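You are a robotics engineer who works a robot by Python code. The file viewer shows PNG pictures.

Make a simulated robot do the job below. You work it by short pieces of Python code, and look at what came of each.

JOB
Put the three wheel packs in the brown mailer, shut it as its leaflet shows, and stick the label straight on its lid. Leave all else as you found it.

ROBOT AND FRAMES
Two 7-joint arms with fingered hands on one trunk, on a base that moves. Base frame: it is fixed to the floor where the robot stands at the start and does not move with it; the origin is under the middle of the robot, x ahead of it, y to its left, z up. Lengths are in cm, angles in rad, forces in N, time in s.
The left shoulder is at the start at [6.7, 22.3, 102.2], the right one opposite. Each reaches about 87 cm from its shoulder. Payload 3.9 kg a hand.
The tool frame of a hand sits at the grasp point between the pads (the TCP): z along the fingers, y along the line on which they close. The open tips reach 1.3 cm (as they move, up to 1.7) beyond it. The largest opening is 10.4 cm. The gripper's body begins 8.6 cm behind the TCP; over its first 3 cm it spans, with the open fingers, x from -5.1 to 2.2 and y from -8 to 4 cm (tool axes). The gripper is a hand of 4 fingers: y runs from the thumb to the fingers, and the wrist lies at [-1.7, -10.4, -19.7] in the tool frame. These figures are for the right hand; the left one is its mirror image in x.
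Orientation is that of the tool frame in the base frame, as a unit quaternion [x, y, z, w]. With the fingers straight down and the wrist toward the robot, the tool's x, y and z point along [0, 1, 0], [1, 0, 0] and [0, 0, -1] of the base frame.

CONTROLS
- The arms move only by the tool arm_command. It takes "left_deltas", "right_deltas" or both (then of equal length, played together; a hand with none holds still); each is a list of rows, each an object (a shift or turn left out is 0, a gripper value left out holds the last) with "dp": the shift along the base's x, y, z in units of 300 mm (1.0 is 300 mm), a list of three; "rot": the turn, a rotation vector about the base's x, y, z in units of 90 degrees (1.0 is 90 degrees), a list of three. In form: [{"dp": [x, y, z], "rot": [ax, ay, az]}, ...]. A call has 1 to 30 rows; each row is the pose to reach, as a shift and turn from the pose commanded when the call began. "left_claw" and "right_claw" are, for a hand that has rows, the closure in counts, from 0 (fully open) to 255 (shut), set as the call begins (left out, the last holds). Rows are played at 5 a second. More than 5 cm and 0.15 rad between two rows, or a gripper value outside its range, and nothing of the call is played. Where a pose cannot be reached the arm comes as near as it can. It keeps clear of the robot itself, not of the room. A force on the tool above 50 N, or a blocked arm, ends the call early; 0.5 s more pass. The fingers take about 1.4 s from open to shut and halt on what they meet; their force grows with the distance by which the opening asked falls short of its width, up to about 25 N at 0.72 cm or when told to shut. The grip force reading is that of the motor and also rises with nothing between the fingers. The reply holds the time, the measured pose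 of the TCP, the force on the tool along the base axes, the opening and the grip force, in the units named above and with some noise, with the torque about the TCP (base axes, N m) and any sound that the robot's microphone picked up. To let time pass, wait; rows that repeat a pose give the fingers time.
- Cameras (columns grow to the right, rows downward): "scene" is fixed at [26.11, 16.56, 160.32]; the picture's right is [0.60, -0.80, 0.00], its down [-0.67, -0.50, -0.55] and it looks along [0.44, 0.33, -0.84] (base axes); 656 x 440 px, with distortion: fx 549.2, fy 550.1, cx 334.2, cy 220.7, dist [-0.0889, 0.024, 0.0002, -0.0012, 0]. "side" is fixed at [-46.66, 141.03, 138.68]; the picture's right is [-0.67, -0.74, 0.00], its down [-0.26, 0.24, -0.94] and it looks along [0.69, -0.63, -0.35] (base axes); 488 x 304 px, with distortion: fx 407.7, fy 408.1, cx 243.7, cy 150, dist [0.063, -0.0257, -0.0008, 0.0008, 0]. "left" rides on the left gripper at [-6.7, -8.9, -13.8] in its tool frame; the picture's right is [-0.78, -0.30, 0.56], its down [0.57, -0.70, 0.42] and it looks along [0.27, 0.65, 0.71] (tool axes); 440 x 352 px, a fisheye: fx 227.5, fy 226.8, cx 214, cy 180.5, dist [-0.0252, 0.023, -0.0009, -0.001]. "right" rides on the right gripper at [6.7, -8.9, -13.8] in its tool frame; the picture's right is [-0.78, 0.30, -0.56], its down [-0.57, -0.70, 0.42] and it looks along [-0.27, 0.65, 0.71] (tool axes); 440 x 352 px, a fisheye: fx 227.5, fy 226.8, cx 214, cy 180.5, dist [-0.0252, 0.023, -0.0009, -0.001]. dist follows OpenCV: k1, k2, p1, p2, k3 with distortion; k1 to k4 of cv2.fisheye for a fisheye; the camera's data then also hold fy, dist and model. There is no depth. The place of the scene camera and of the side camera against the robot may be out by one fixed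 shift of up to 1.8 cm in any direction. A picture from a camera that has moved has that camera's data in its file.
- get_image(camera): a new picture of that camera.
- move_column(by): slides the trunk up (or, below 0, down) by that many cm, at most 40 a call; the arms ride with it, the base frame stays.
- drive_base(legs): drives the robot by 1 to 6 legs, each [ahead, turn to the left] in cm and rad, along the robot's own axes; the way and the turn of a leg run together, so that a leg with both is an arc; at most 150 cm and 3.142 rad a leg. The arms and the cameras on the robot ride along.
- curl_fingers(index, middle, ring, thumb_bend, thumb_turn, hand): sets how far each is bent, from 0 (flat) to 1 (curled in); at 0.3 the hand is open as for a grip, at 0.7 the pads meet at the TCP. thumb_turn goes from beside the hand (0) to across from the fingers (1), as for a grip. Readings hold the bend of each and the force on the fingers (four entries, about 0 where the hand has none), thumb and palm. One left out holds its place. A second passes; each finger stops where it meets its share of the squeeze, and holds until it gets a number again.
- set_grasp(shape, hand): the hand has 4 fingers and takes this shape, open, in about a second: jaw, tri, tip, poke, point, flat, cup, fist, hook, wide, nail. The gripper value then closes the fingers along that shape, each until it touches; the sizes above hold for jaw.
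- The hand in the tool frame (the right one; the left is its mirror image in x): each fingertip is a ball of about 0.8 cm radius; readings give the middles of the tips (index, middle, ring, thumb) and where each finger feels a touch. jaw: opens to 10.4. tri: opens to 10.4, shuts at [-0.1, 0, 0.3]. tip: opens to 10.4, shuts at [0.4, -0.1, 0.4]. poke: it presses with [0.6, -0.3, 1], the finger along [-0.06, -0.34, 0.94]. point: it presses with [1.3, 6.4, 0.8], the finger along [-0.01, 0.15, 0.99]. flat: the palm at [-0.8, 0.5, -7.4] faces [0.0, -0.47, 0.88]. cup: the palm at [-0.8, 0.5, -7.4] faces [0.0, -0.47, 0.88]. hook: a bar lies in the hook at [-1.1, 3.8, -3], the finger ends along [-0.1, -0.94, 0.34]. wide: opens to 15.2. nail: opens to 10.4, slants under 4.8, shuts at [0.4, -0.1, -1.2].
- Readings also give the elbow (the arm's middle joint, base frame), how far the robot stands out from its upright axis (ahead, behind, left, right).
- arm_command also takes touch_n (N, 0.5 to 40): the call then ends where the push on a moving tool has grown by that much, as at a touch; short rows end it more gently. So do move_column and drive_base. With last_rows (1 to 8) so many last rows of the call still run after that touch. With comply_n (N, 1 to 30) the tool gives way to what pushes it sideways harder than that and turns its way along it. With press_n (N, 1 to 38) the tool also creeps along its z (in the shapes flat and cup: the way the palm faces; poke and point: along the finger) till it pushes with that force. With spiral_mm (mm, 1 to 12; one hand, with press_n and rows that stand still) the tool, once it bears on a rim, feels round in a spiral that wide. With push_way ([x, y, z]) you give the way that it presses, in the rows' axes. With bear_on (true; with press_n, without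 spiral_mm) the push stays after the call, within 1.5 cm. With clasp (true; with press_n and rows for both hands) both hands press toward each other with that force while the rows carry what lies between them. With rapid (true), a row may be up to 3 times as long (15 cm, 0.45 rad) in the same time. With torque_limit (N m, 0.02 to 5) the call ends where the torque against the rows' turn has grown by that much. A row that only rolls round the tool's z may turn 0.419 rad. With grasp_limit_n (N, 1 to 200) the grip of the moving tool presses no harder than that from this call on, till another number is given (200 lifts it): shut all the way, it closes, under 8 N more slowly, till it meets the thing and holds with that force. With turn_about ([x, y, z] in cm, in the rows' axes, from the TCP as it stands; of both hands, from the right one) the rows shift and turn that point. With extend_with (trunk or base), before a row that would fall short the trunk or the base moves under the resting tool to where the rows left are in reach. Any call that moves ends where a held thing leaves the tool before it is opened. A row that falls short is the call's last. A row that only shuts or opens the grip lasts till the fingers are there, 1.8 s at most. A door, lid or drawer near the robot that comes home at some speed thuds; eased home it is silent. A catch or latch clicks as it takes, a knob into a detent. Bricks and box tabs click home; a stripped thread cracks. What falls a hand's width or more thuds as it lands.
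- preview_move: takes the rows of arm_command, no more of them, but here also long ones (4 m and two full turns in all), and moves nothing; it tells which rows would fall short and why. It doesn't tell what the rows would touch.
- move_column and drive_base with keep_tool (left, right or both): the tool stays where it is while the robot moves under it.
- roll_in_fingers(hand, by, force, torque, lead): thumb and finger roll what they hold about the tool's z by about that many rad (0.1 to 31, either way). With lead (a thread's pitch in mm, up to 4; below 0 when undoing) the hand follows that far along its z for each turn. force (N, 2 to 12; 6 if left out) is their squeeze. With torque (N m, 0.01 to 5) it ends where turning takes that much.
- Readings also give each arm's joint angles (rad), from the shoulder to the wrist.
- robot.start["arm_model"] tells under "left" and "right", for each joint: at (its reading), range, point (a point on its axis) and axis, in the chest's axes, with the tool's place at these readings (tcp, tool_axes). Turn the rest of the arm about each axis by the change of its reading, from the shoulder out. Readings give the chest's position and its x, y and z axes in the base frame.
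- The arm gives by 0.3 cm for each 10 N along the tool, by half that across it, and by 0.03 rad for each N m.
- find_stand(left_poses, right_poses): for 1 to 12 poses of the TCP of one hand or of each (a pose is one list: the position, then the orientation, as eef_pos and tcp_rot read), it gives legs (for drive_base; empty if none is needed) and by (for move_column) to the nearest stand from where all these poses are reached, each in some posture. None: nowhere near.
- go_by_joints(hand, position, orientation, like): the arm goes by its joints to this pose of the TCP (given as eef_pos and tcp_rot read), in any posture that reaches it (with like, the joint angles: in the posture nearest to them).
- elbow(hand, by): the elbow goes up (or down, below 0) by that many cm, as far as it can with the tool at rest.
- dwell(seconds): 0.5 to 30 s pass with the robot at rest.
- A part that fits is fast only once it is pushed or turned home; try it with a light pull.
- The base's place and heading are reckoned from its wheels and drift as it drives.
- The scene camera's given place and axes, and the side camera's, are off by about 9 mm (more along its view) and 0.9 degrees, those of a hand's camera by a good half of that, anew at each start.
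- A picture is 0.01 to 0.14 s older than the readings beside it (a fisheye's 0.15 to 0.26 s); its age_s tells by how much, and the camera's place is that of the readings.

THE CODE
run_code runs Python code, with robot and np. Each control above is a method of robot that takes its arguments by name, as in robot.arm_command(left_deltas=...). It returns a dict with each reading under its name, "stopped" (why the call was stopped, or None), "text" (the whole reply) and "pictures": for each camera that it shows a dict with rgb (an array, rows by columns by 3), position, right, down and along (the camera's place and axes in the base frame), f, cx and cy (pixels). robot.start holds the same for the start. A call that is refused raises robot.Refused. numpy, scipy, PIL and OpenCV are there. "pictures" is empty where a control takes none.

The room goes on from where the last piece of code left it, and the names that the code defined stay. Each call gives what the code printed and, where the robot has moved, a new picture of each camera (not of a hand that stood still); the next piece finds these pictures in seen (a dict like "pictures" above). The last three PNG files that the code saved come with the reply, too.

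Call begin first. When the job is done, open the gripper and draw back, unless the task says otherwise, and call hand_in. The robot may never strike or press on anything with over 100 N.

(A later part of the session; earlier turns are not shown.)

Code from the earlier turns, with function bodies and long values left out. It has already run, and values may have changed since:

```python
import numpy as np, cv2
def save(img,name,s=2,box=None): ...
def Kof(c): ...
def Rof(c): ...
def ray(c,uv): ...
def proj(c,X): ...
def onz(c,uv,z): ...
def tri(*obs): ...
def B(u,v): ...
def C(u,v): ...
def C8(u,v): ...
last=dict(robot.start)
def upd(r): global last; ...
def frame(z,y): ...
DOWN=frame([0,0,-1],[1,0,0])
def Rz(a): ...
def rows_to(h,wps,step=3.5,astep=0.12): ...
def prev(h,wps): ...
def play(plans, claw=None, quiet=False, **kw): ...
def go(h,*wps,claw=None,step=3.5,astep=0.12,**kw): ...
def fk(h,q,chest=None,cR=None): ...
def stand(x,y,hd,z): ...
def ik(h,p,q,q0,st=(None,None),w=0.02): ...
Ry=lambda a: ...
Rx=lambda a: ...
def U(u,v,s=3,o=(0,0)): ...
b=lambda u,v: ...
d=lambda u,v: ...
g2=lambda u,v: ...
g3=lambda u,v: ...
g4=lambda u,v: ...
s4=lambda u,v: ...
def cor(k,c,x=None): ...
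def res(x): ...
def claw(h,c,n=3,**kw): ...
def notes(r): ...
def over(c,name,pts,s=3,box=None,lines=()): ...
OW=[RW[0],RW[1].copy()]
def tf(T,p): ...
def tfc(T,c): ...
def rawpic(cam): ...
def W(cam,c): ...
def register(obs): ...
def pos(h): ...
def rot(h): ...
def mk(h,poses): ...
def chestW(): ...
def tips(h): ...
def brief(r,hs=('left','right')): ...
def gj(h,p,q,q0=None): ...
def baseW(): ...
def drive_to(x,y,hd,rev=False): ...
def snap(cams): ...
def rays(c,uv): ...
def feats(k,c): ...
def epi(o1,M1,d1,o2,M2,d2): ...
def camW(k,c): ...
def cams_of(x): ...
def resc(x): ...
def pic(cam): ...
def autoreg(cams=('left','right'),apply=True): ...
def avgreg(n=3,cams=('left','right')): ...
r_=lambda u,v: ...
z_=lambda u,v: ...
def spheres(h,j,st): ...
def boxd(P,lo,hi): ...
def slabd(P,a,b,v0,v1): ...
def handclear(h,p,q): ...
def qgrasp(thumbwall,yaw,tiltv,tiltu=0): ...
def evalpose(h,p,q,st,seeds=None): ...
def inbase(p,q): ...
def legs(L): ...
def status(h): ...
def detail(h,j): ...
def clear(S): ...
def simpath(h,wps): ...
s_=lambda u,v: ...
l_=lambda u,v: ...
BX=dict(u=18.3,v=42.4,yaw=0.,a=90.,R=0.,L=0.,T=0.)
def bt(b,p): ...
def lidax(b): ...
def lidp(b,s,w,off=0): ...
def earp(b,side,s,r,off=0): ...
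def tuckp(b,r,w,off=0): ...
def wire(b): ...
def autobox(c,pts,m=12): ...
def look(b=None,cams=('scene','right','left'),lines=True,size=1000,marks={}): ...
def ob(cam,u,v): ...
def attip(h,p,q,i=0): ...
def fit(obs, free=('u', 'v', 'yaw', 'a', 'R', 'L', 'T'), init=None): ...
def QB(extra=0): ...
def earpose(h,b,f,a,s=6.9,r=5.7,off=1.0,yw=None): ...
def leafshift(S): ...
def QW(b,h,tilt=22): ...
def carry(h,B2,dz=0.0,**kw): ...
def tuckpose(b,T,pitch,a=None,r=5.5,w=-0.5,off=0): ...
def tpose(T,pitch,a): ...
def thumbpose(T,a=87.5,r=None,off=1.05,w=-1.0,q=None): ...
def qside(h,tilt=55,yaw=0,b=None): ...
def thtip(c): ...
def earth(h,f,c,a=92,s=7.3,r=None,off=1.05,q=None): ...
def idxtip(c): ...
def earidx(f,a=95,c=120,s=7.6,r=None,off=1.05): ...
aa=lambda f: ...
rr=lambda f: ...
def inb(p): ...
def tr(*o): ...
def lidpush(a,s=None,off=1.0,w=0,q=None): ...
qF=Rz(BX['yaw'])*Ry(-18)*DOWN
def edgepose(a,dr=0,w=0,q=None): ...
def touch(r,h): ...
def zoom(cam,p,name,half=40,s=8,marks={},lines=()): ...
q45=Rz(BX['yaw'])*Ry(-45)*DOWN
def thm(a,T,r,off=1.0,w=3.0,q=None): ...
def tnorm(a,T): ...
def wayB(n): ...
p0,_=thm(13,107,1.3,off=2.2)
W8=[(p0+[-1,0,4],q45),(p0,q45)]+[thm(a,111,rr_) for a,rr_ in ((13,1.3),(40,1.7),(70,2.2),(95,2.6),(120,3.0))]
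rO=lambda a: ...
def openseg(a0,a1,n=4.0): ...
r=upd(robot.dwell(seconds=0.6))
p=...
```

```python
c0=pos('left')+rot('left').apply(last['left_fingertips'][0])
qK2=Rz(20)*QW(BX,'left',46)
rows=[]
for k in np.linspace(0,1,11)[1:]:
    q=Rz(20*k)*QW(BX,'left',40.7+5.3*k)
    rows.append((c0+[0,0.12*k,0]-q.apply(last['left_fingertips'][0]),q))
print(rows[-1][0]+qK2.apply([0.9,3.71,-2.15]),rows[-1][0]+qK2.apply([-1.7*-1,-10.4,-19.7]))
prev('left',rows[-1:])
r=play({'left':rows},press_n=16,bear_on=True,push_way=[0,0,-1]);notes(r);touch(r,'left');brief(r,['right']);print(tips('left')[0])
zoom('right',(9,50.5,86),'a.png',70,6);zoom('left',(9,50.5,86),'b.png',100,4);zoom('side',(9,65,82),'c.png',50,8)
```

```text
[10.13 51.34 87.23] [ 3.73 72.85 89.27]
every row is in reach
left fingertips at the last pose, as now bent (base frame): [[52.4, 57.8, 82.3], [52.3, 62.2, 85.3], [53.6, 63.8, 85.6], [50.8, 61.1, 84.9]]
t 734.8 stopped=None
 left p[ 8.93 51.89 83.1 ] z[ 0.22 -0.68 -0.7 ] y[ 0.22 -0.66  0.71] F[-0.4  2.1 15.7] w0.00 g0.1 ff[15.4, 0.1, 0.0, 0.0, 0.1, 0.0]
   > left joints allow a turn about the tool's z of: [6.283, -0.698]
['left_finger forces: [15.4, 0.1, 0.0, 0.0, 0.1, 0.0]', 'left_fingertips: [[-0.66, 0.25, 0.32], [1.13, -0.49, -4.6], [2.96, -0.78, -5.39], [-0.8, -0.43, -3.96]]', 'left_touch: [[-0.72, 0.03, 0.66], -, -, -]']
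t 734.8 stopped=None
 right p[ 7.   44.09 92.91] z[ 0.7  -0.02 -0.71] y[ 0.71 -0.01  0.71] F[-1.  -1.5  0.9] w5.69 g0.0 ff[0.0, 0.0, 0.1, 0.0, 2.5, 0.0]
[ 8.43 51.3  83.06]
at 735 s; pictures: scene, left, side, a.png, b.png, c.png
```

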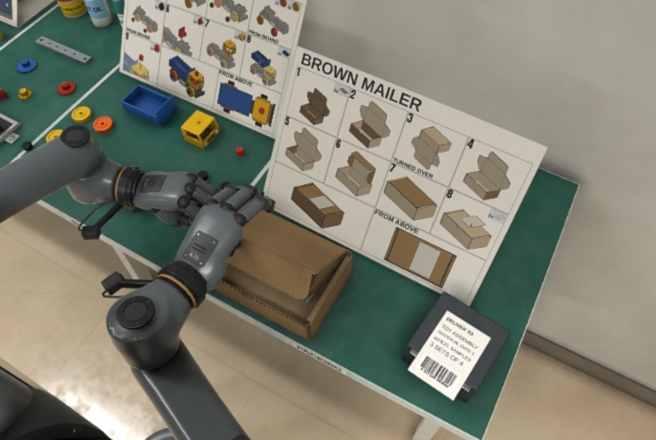

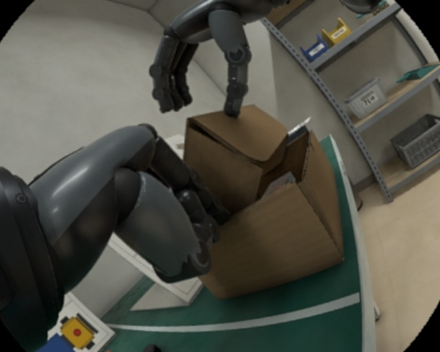

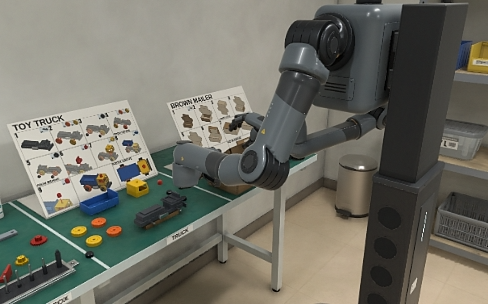

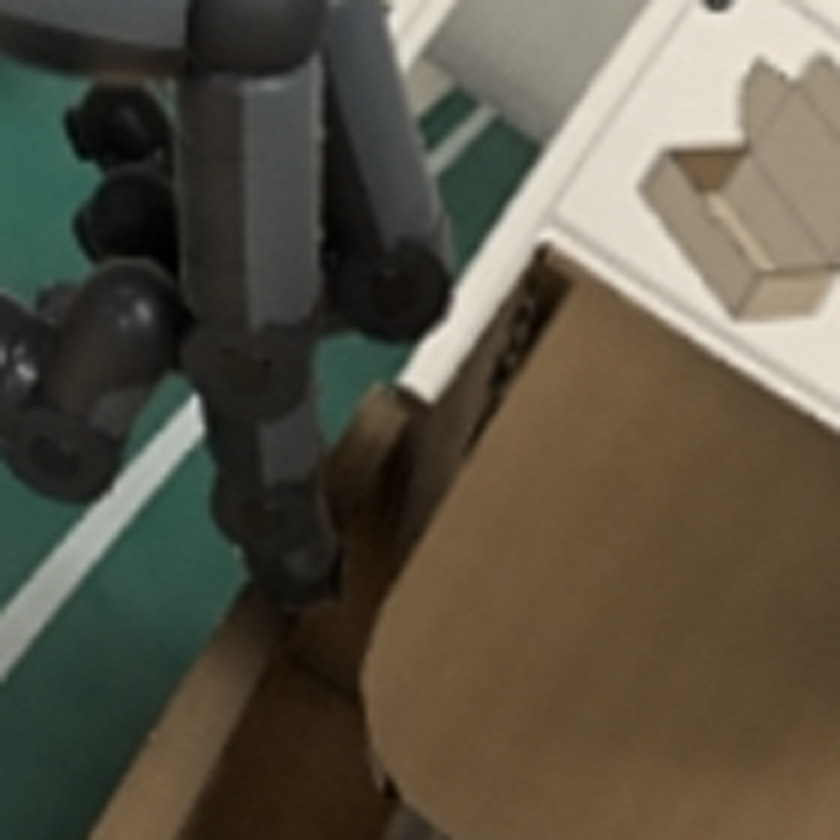

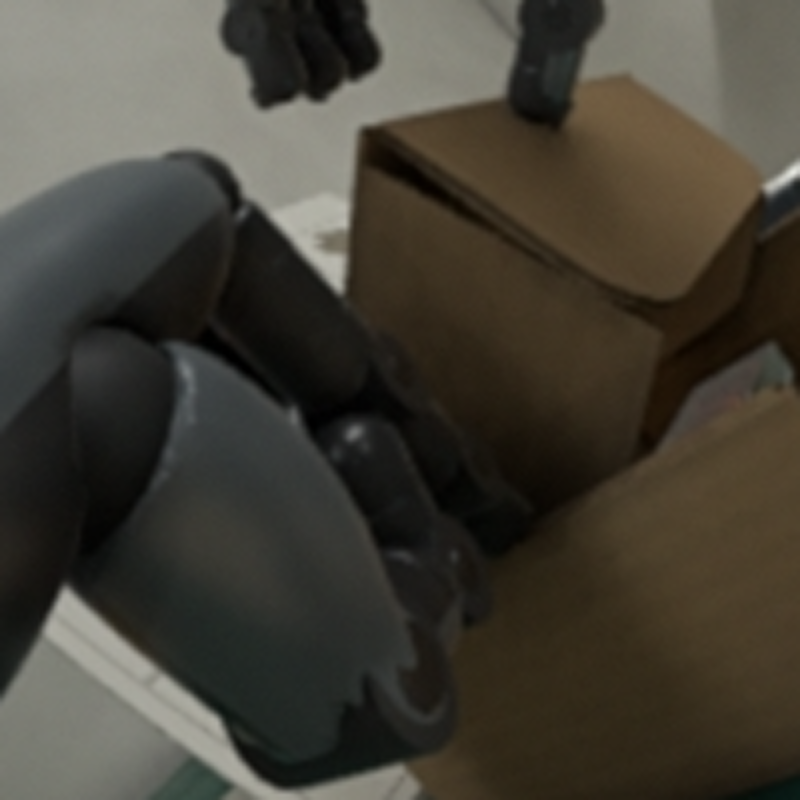

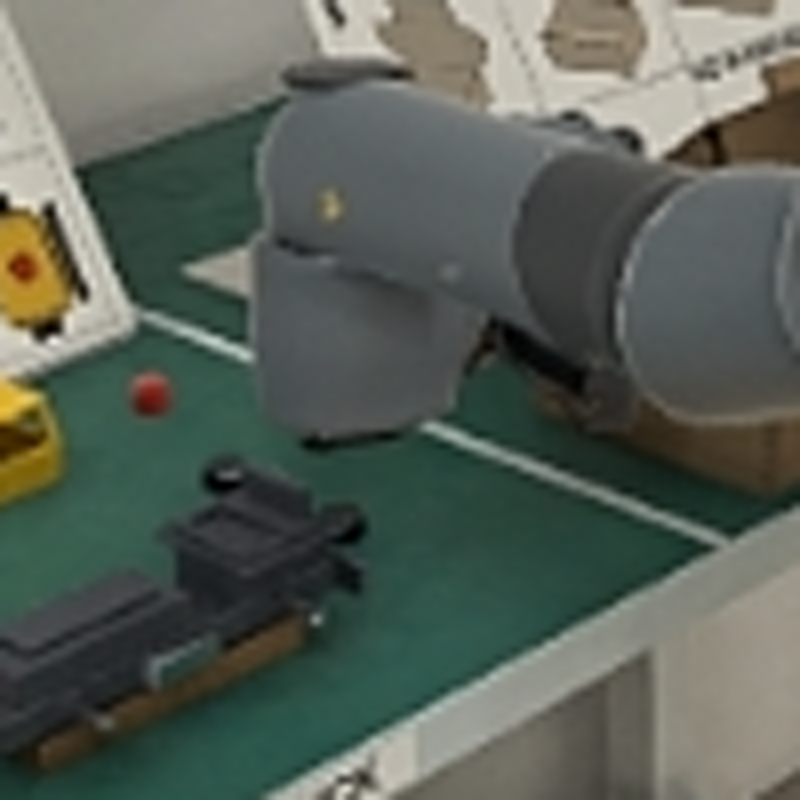

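```python
openseg(42,57);openseg(57,72);openseg(72,88)
look(dict(BX,a=88,T=111),lines=True)
```

```text
offset [ 0.45 -0.03  0.19]
t 737.7 stopped=None
 right p[ 9.16 44.11 95.34] z[ 0.71 -0.01 -0.71] y[ 0.71 -0.02  0.71] F[-2.5 -0.4  0.6] w5.55 g0.1 ff[0.0, 0.1, 0.1, 0.0, 2.3, 0.1]
   > right joints allow a turn about the tool's z of: [1.047, -4.189]
['right_finger forces: [0.0, 0.1, 0.1, 0.0, 2.3, 0.1]', 'right_fingertips: [[0.96, 3.46, 0.38], [-1.1, 3.59, 0.38], [-3.26, 3.61, -0.04], [0.02, -3.56, 0.3]]', 'right_touch: [-, -, -, [0.41, -4.06, 1.32]]']
t 737.7 stopped=None
 left p[ 8.93 51.87 83.12] z[ 0.22 -0.68 -0.7 ] y[ 0.22 -0.66  0.71] F[-0.9  0.7 15.5] w0.00 g0.1 ff[15.5, 0.1, 0.0, 0.0, 0.0, 0.1]
offset [0.42 0.04 0.16]
t 740.6 stopped=None
 right p[11.86 44.05 97.24] z[ 0.71 -0.02 -0.71] y[ 0.71 -0.02  0.71] F[-1.9  0.2  1.2] w5.55 g0.0 ff[0.0, 0.1, 0.1, 0.0, 2.1, 0.1]
   > right joints allow a turn about the tool's z of: [0.873, -4.189]
['right_finger forces: [0.0, 0.1, 0.1, 0.0, 2.1, 0.1]', 'right_fingertips: [[0.96, 3.46, 0.38], [-1.1, 3.59, 0.38], [-3.26, 3.61, -0.04], [0.02, -3.56, 0.3]]', 'right_touch: [-, -, -, [0.43, -4.09, 1.36]]']
t 740.6 stopped=None
 left p[ 8.94 51.86 83.13] z[ 0.23 -0.68 -0.7 ] y[ 0.22 -0.66  0.72] F[ 0.6  1.2 14.8] w0.00 g0.1 ff[15.7, 0.1, 0.0, 0.0, 0.0, 0.0]
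offset [0.41 0.06 0.22]
t 743.5 stopped=None
 right p[15.19 43.92 98.45] z[ 0.7  -0.02 -0.71] y[ 0.71 -0.02  0.7 ] F[-1.5 -0.6  1.6] w5.57 g0.1 ff[0.1, 0.0, 0.0, 0.1, 1.9, 0.0]
   > right joints allow a turn about the tool's z of: [0.873, -4.189]
['right_finger forces: [0.1, 0.0, 0.0, 0.1, 1.9, 0.0]', 'right_fingertips: [[0.96, 3.46, 0.38], [-1.1, 3.59, 0.38], [-3.26, 3.61, -0.04], [-0.07, -3.69, 0.28]]', 'right_touch: [-, -, -, [0.41, -4.13, 1.26]]']
t 743.5 stopped=None
 left p[ 8.94 51.85 83.13] z[ 0.22 -0.68 -0.7 ] y[ 0.22 -0.66  0.71] F[ 0.9  1.2 15.2] w0.00 g0.0 ff[15.8, 0.1, 0.1, 0.1, 0.0, 0.0]
at 744 s; pictures: scene, right, side, a.png, b.png, c.png
```

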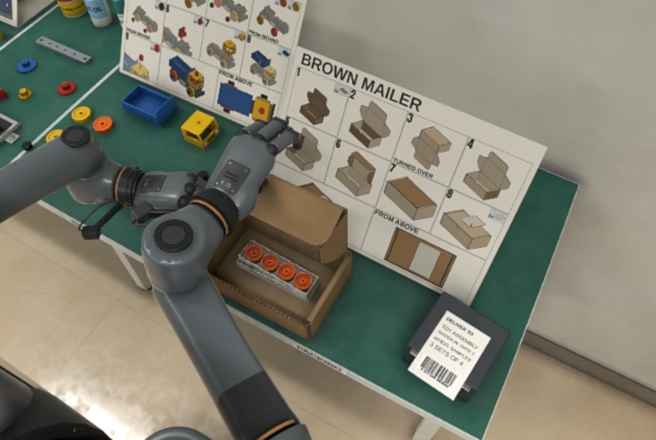

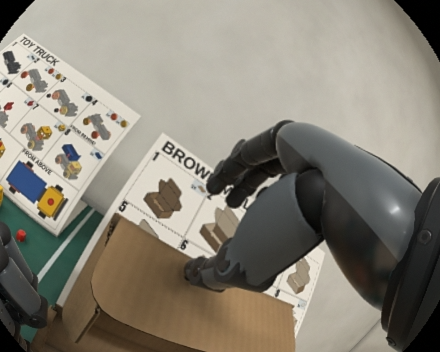

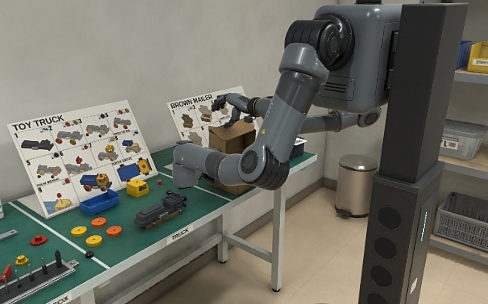

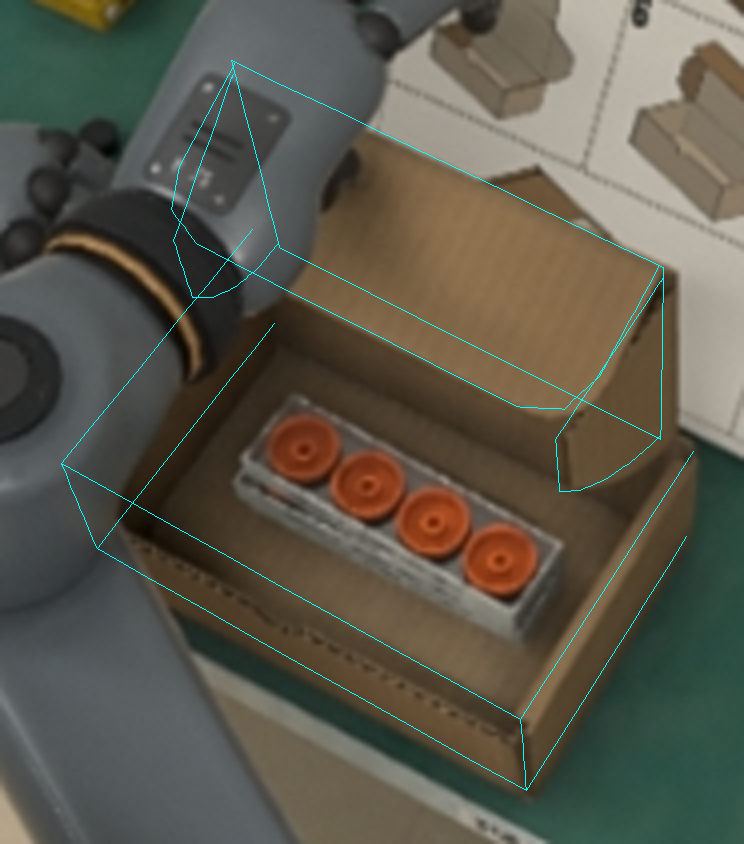

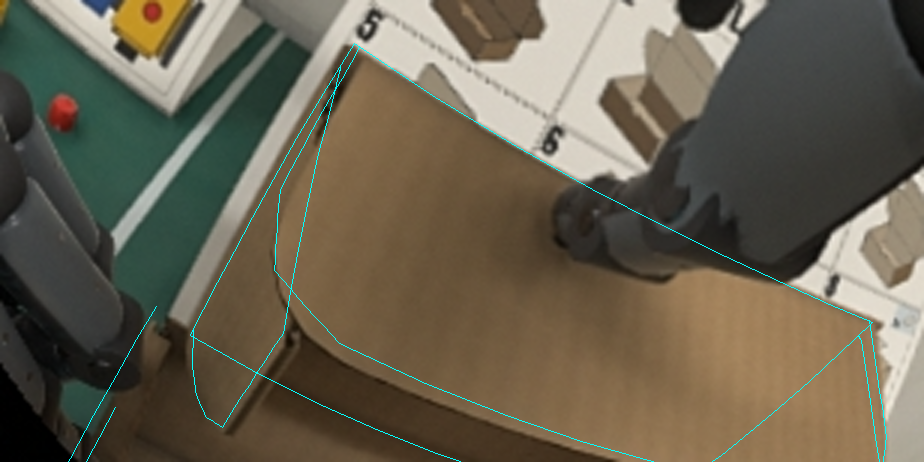

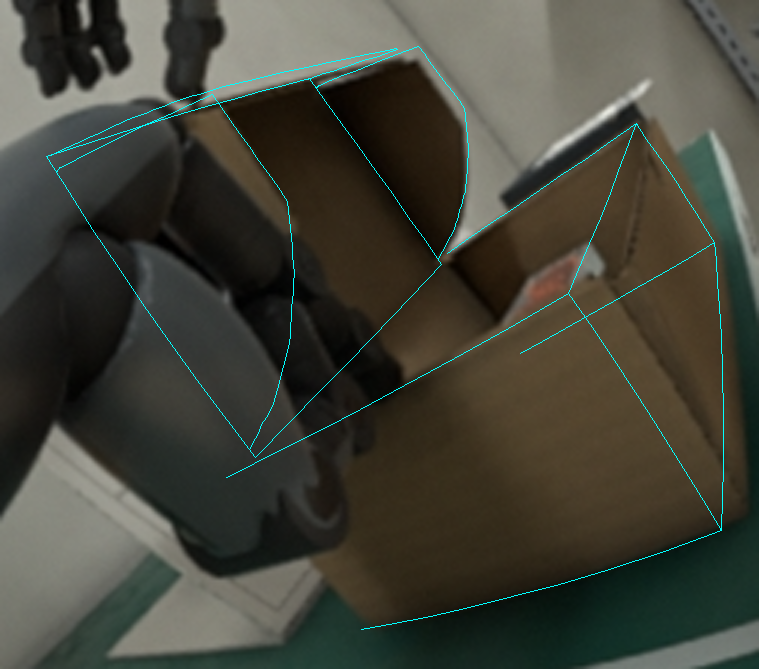

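```python
openseg(88,100);openseg(100,113)
d=pos('right')-thm(113,111,rO(113))[0]
r=go('right',(thm(106,108,rO(106))[0]+d,q45),(thm(100,107,rO(100),off=1.5)[0]+d,q45),(thm(96,107,3,off=3.5)[0]+d,q45),step=0.5);notes(r)
upd(robot.dwell(seconds=1))
look(dict(BX,a=96,T=107),lines=True)
```

```text
offset [0.45 0.   0.25]
t 745.6 stopped=None
 right p[17.84 43.83 98.72] z[ 0.71 -0.02 -0.7 ] y[ 0.7  -0.02  0.71] F[ 0.4 -0.7  1.4] w5.51 g0.0 ff[0.0, 0.1, 0.1, 0.0, 2.3, 0.0]
   > right joints allow a turn about the tool's z of: [0.873, -2.443]
['right_finger forces: [0.0, 0.1, 0.1, 0.0, 2.3, 0.0]', 'right_fingertips: [[0.96, 3.46, 0.38], [-1.1, 3.59, 0.38], [-3.26, 3.61, -0.04], [0.0, -3.63, 0.3]]', 'right_touch: [-, -, -, [0.37, -3.99, 1.3]]']
t 745.6 stopped=None
 left p[ 8.94 51.86 83.13] z[ 0.22 -0.68 -0.7 ] y[ 0.22 -0.66  0.72] F[-0.1  0.5 15.5] w0.00 g0.0 ff[15.8, 0.0, 0.0, 0.0, 0.0, 0.0]
offset [ 0.5  -0.02  0.22]
t 748.3 stopped=None
 right p[20.72 43.67 98.35] z[ 0.71 -0.02 -0.71] y[ 0.71 -0.02  0.71] F[-0.7  1.1  2.5] w5.59 g0.0 ff[0.0, 0.0, 0.1, 0.0, 3.0, 0.1]
   > right joints allow a turn about the tool's z of: [0.698, -2.443]
['right_finger forces: [0.0, 0.0, 0.1, 0.0, 3.0, 0.1]', 'right_fingertips: [[0.96, 3.46, 0.38], [-1.1, 3.59, 0.38], [-3.26, 3.61, -0.04], [0.0, -3.63, 0.3]]', 'right_touch: [-, -, -, [0.4, -4.09, 1.31]]']
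t 748.3 stopped=None
 left p[ 8.95 51.85 83.12] z[ 0.22 -0.68 -0.7 ] y[ 0.22 -0.66  0.72] F[ 0.1  1.4 16.1] w0.00 g0.0 ff[16.0, 0.0, 0.0, 0.0, 0.0, 0.1]
t 751.7 stopped=None
 right p[ 16.04  43.87 101.  ] z[ 0.71 -0.02 -0.71] y[ 0.71 -0.01  0.71] F[ 0.3 -0.  -0.1] w5.63 g0.1 ff[0.0, 0.0, 0.0, 0.0, 0.1, 0.0]
   > right joints allow a turn about the tool's z of: [0.873, -4.712]
at 753 s; pictures: scene, right, side, a.png, b.png, c.png
```

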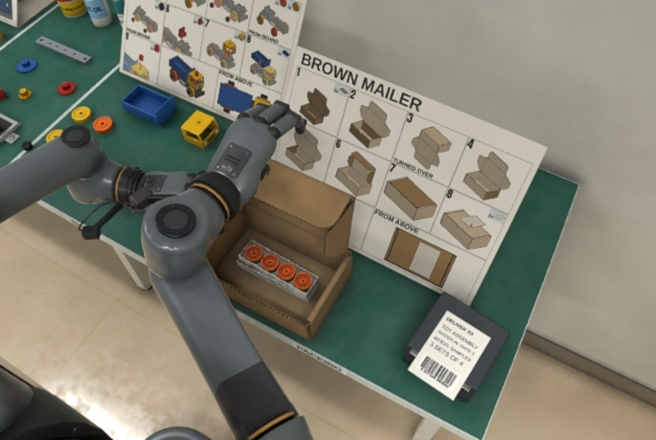

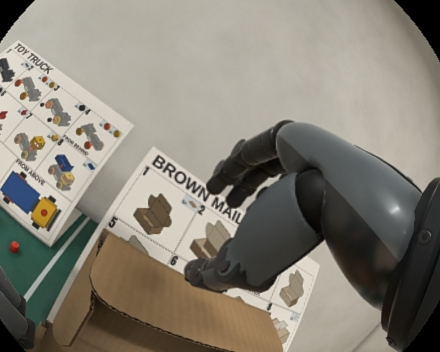

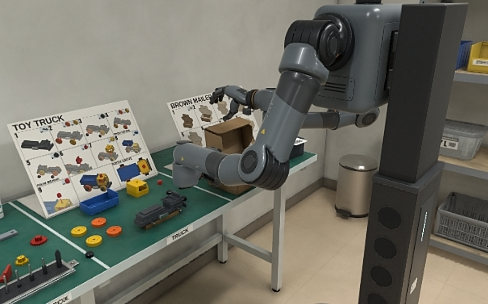

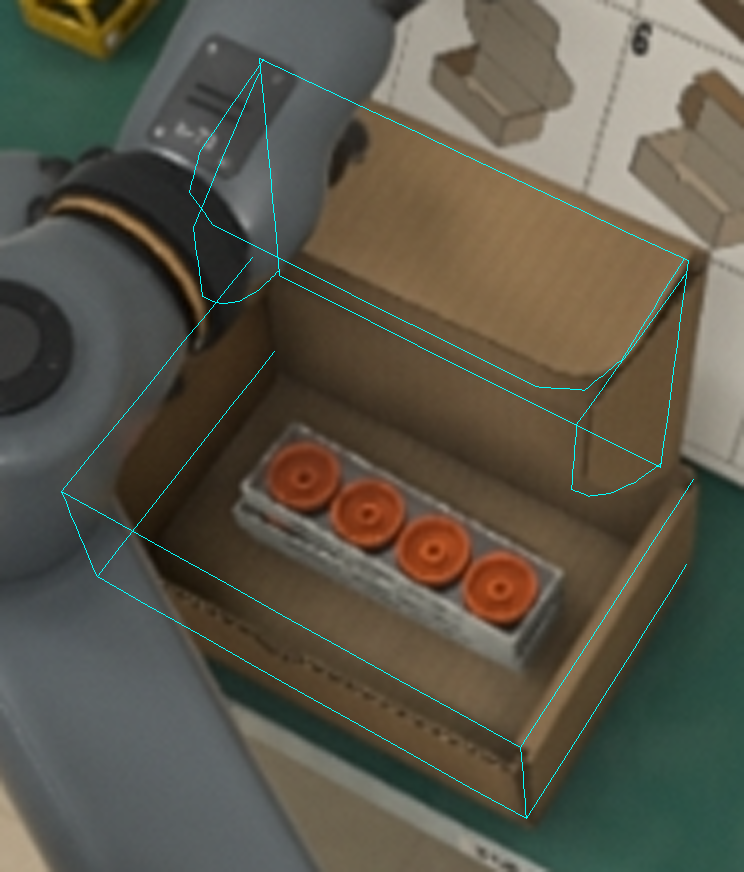

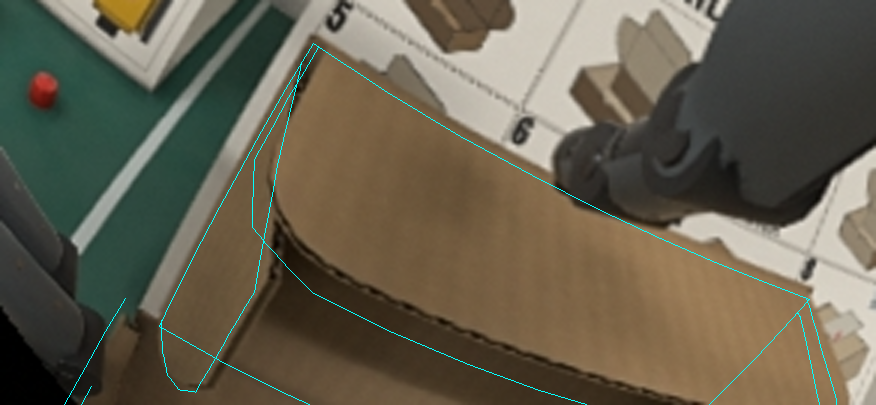

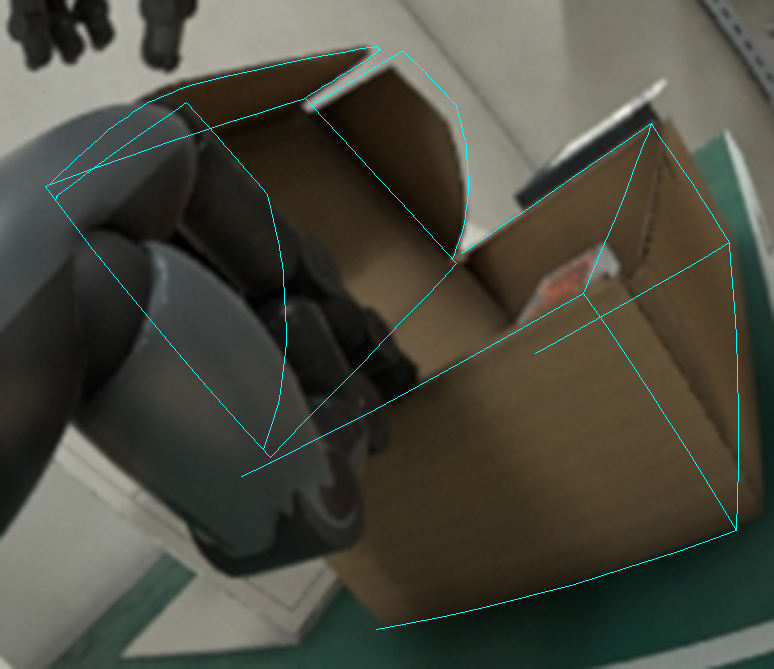

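```python
fit({'right':{'TL':(315,36),'L2':(207,388),'TR':(810,290)},'left':{'KR':(376,49),'R1':(392,68)},'scene':{'TR':(700,254),'R1':(588,408),'R2':(585,474)}},free=('u','v','a','R','L','T'),init=dict(a=98,T=105))
def pinchp(a,T,phi,r=4.9,w=2.0):
    p=tuckp(dict(BX,a=a,T=T),r,w,0);q=Rz(BX['yaw'])*Ry(-(90+T-a-phi))*DOWN
    return p-q.apply([0,0,0.35]),q
a0,T0=BX['a'],BX['T']
pp,qp=pinchp(a0,T0,17)
W9=[((6,43,101),Rz(BX['yaw'])*Ry(-60)*DOWN),(pp-qp.apply([0,0,4.5]),qp),(pp,qp),pinchp(95,85,22),pinchp(91,65,27),pinchp(87,50,28),pinchp(85,35,28)]
for p,q in W9: print(p.round(1),np.degrees(np.arccos(-q.as_matrix()[2,2])).round(0))
prev('right',W9);simpath('right',W9)
```

```text
{'u': 16.83, 'v': 40.73, 'yaw': -1.4, 'a': 91.4, 'R': 97.16, 'L': 102.69, 'T': 100.65} px {'rTL': 1.3, 'rL2': 4.6, 'rTR': 0.5, 'lKR': 1.2, 'lR1': 2.6, 'sTR': 0.2, 'sR1': 2.4, 'sR2': 0.7}
Traceback (most recent call last):
  File "code142", line 8, in <module>
    for p,q in W9: print(p.round(1),np.degrees(np.arccos(-q.as_matrix()[2,2])).round(0))
                         ^^^^^^^
AttributeError: 'tuple' object has no attribute 'round'. Did you mean: 'count'?
at 753 s; pictures: none, as the robot has not moved
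```

```python
fit({'right':{'TL':(315,36),'L2':(207,388),'TR':(810,290)},'left':{'KR':(376,49),'R1':(392,68)},'scene':{'TR':(700,254),'R1':(588,408),'R2':(585,474)}},free=('v','a','R','L','T'),init=dict(u=15.8,a=96,T=105))
a0,T0=BX['a'],BX['T']
pp,qp=pinchp(a0,T0,17)
W9=[(np.array((6.,43,101)),Rz(BX['yaw'])*Ry(-60)*DOWN),(pp-qp.apply([0,0,4.5]),qp),(pp,qp),pinchp(95,85,22),pinchp(92,65,27),pinchp(89,50,28),pinchp(87,35,28)]
for p,q in W9: print(p.round(1),np.degrees(np.arccos(-q.as_matrix()[2,2])).round(0))
prev('right',W9);simpath('right',W9)
```

```text
{'u': 15.8, 'v': 40.75, 'yaw': -1.4, 'a': 96.28, 'R': 96.2, 'L': 102.58, 'T': 104.54} px {'rTL': 1.2, 'rL2': 3.0, 'rTR': 0.8, 'lKR': 1.6, 'lR1': 4.3, 'sTR': 0.3, 'sR1': 1.6, 'sR2': 2.0}
[  6.  43. 101.] 60.0
[ 7.6 43.  95.4] 81.0
[12.1 42.8 94.7] 81.0
[11.9 42.8 96.4] 58.0
[11.7 42.9 97.9] 36.0
[11.7 42.9 98.8] 23.0
[12.1 42.8 99.6] 10.0
every row is in reach
right fingertips at the last pose, as now bent (base frame): [[60.6, 51.3, 99.7], [60.9, 49.2, 99.8], [61.1, 47.0, 100.1], [53.6, 49.6, 98.6]]
[ 12.7  43.6 101. ] e0.0 [ 0.17  0.37 -1.06  1.87 -1.17 -1.14  1.5 ] [-25.  13. 101.] {'wall': 42.4, 'leaf': 18.9, 'strut': 18.8}
[  9.3  43.3 101. ] e0.0 [ 0.12  0.43 -1.13  1.9  -1.32 -1.19  1.6 ] [-27.  11. 101.] {'wall': 46.3, 'leaf': 22.1, 'strut': 22.3}
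[  6.  43. 101.] e0.0 [ 0.09  0.48 -1.2   1.91 -1.47 -1.25  1.7 ] [-28.  10. 101.] {'wall': 50.2, 'leaf': 24.6, 'strut': 25.8}
[ 6.8 43.  98.2] e0.0 [ 0.16  0.47 -1.24  1.68 -1.66 -1.34  1.95] [-26.  10. 102.] {'wall': 50.5, 'leaf': 21.6, 'strut': 25.2}
[ 7.6 43.  95.4] e0.0 [ 0.23  0.4  -1.27  1.41 -1.81 -1.48  2.16] [-24.  12. 101.] {'wall': 50.7, 'leaf': 18.5, 'strut': 24.7}
[12.1 42.8 94.7] e0.0 [ 0.3   0.36 -1.23  1.29 -1.78 -1.44  2.23] [-22.  13. 102.] {'wall': 46.3, 'leaf': 14.3, 'strut': 20.2}
[12.  42.8 95.2] e0.0 [ 0.26  0.41 -1.21  1.44 -1.67 -1.34  2.11] [-23.  12. 102.] {'wall': 45.6, 'leaf': 15.3, 'strut': 19.7}
[11.9 42.8 95.8] e0.0 [ 0.23  0.43 -1.19  1.58 -1.54 -1.25  1.98] [-24.  11. 102.] {'wall': 44.9, 'leaf': 16.4, 'strut': 19.1}
[11.9 42.8 96.4] e0.0 [ 0.2   0.44 -1.16  1.7  -1.39 -1.19  1.82] [-25.  11. 102.] {'wall': 44.1, 'leaf': 17.4, 'strut': 18.6}
[11.8 42.8 97.1] e0.0 [ 0.18  0.43 -1.12  1.84 -1.14 -1.17  1.58] [-25.  11. 101.] {'wall': 43.0, 'leaf': 17.4, 'strut': 17.7}
[11.7 42.9 97.9] e0.0 [ 0.19  0.39 -1.08  1.95 -0.87 -1.24  1.35] [-25.  12. 101.] {'wall': 42.0, 'leaf': 16.7, 'strut': 16.9}
[11.7 42.9 98.4] e0.0 [ 0.21  0.35 -1.04  2.   -0.71 -1.31  1.22] [-24.  13. 101.] {'wall': 41.3, 'leaf': 16.3, 'strut': 16.4}
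[11.7 42.9 98.8] e0.0 [ 0.24  0.31 -1.    2.03 -0.57 -1.39  1.12] [-23.  14. 101.] {'wall': 40.8, 'leaf': 15.9, 'strut': 15.9}
[11.9 42.8 99.2] e0.0 [ 0.27  0.26 -0.94  2.03 -0.43 -1.48  1.03] [-22.  16. 101.] {'wall': 40.0, 'leaf': 15.2, 'strut': 15.2}
[12.1 42.8 99.6] e0.0 [ 0.31  0.21 -0.88  2.02 -0.31 -1.58  0.95] [-20.  17. 101.] {'wall': 39.3, 'leaf': 14.5, 'strut': 14.5}
at 753 s; pictures: scene, side
```

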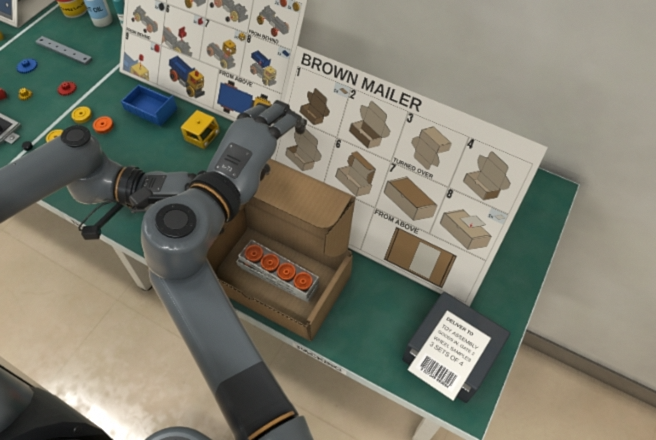

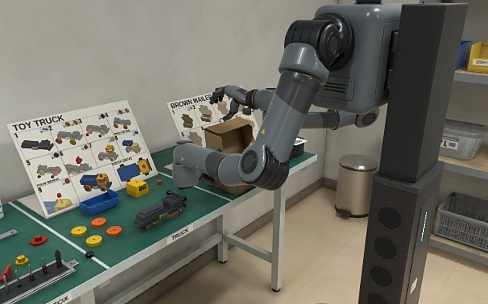

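```python
r=go('right',W9[0],W9[1]);r=go('right',W9[2],step=1.0,claw=150);notes(r);print(tips('right').round(1));brief(r,['left'])
look(BX,lines=False)
```

```text
t 754.6 stopped=None
 right p[ 7.78 42.77 95.23] z[ 0.99 -0.02 -0.15] y[ 0.15 -0.    0.99] F[ 0.3  0.5 -1.1] w5.63 g0.1 ff[0.1, 0.0, 0.0, 0.0, 0.0, 0.0]
t 756.3 stopped=None
 right p[11.99 43.07 94.69] z[ 0.99 -0.02 -0.16] y[ 0.16 -0.01  0.99] F[ 0.7  0.3 -0.1] w4.28 g0.1 ff[0.0, 0.1, 0.1, 0.0, 0.0, 0.1]
   > right joints allow a turn about the tool's z of: [1.047, -4.887]
[[12.8 44.  97.5]
 [12.8 41.9 97.5]
 [12.4 39.9 97.5]
 [11.8 43.1 91.7]]
t 756.3 stopped=None
 left p[ 8.94 51.85 83.12] z[ 0.22 -0.68 -0.7 ] y[ 0.22 -0.66  0.72] F[-0.3  1.1 15.5] w0.00 g0.2 ff[16.0, 0.1, 0.0, 0.0, 0.1, 0.1]
at 756 s; pictures: scene, right, side, a.png, b.png, c.png
```

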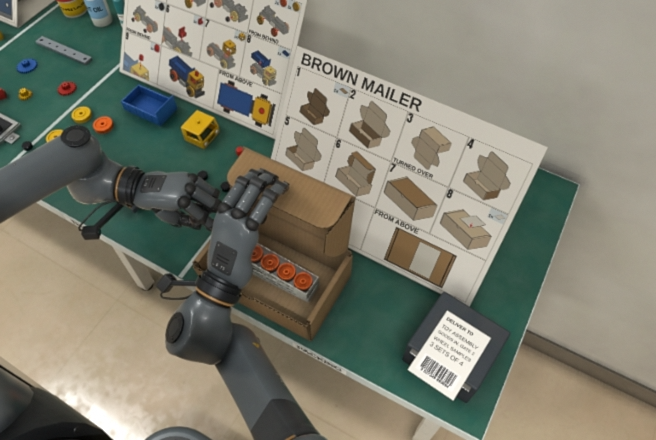

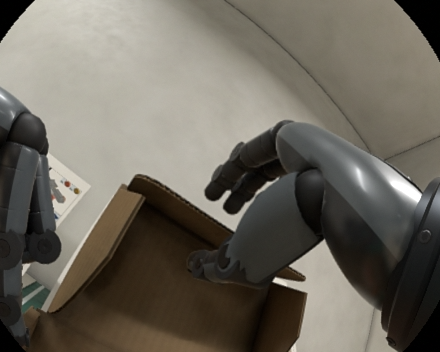

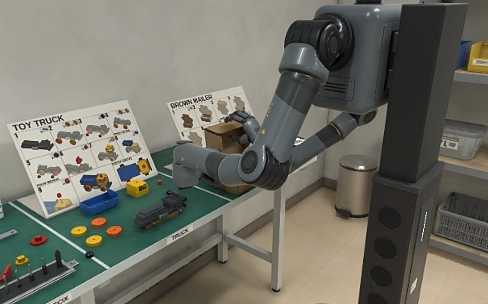

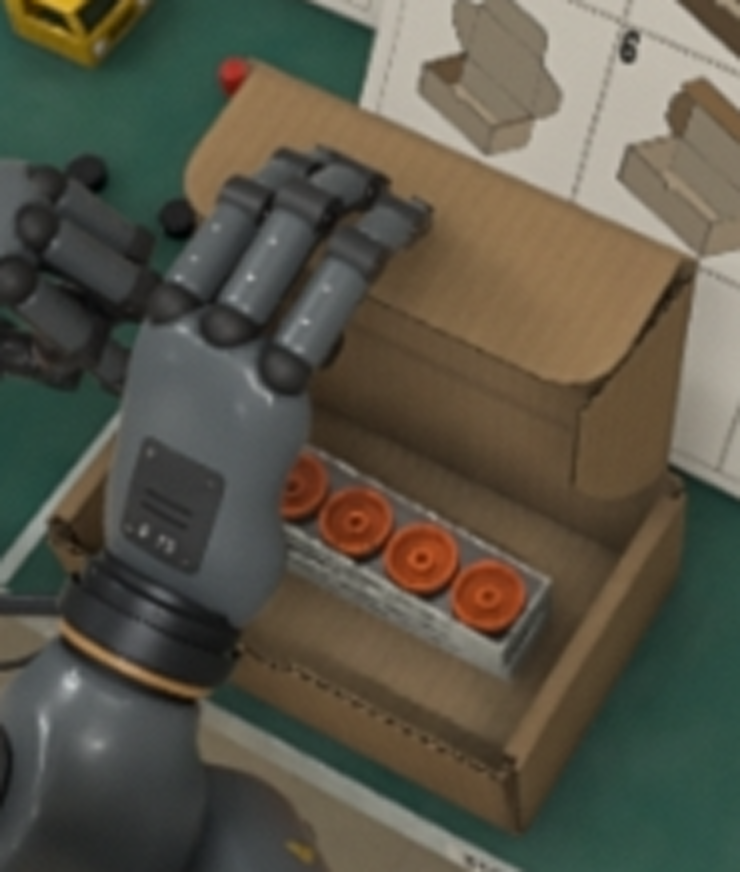

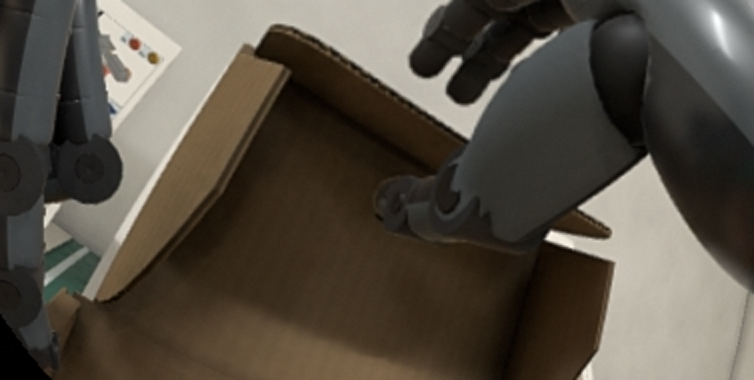

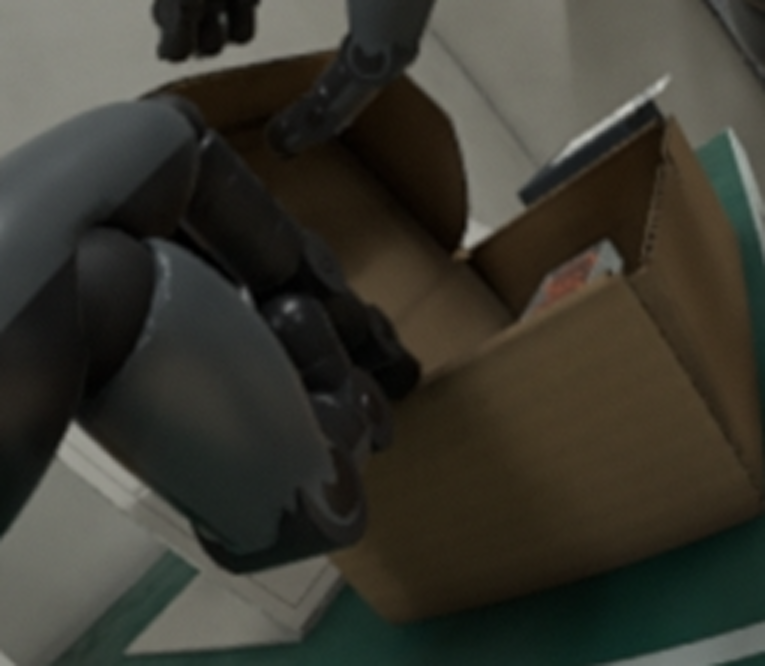

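```python
r=claw('right',255,n=5,grasp_limit_n=18);brief(r);touch(r,'right')
def tpath(A,B,n=4): return [pinchp(*(np.array(A)+(np.array(B)-np.array(A))*k/n)) for k in range(1,n+1)]
S=[(a0,T0,17),(95,85,22),(92,65,26),(89,50,27),(87,38,27)]
for i in (0,1):
    r=go('right',*tpath(S[i],S[i+1]),step=0.4,astep=0.035);notes(r);touch(r,'right');brief(r,['left'])
look(dict(BX,a=92,T=65),lines=True)
```

```text
t 759.2 stopped=None
 left p[ 8.94 51.85 83.12] z[ 0.22 -0.68 -0.7 ] y[ 0.22 -0.66  0.72] F[-0.1  1.3 16.3] w0.00 g0.0 ff[15.8, 0.0, 0.0, 0.0, 0.0, 0.1]
 right p[12.   43.07 94.73] z[ 0.99 -0.02 -0.16] y[ 0.16 -0.    0.99] F[-0.3  1.4  0.6] w0.01 g18.2 ff[7.6, 6.7, 4.4, 0.0, 17.5, 0.1]
['right_finger forces: [7.6, 6.7, 4.4, 0.0, 17.5, 0.1]', 'right_fingertips: [[0.67, 0.59, 0.3], [-1.16, 0.72, 0.38], [-3.03, 0.57, 0.12], [0.0, -0.89, 0.34]]', 'right_touch: [[0.78, 0.1, 0.46], [-1.11, 0.14, 0.52], [-3.0, 0.09, 0.25], [-0.01, -0.3, 0.08]]']
t 762.2 stopped=None
 right p[11.71 43.04 96.41] z[ 0.85 -0.02 -0.53] y[ 0.52 -0.01  0.85] F[0.7 5.4 1.7] w0.01 g18.1 ff[6.8, 10.1, 3.8, 0.0, 18.0, 0.0]
   > right joints allow a turn about the tool's z of: [1.222, -4.189]
['right_finger forces: [6.8, 10.1, 3.8, 0.0, 18.0, 0.0]', 'right_fingertips: [[0.67, 0.59, 0.3], [-1.16, 0.72, 0.38], [-3.06, 0.47, 0.0], [-0.02, -0.91, 0.38]]', 'right_touch: [[0.63, 0.08, 0.49], [-1.13, 0.24, 0.88], [-3.03, 0.04, 0.18], [-0.01, -0.35, 0.03]]']
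t 762.2 stopped=None
 left p[ 8.94 51.87 83.12] z[ 0.22 -0.68 -0.7 ] y[ 0.22 -0.66  0.72] F[ 0.1  0.6 15.2] w0.00 g0.0 ff[15.7, 0.0, 0.1, 0.0, 0.0, 0.1]
t 765.0 stopped=None
 right p[11.64 42.86 98.14] z[ 0.61 -0.02 -0.79] y[ 0.79 -0.02  0.61] F[0.9 5.8 3.7] w0.01 g17.4 ff[6.8, 11.3, 4.3, 0.0, 18.8, 0.0]
   > right joints allow a turn about the tool's z of: [0.873, -5.411]
['right_finger forces: [6.8, 11.3, 4.3, 0.0, 18.8, 0.0]', 'right_fingertips: [[0.67, 0.59, 0.3], [-1.16, 0.72, 0.38], [-3.06, 0.47, 0.0], [-0.02, -0.91, 0.38]]', 'right_touch: [[0.72, 0.2, 0.51], [-1.24, 0.39, 1.01], [-2.99, 0.0, 0.15], [-0.02, -0.49, -0.29]]']
t 765.0 stopped=None
 left p[ 8.92 51.78 83.12] z[ 0.22 -0.68 -0.7 ] y[ 0.22 -0.66  0.72] F[-0.3 -0.2 14.6] w0.00 g0.1 ff[15.5, 0.0, 0.1, 0.0, 0.1, 0.1]
at 765 s; pictures: scene, right, side, a.png, b.png, c.png
```

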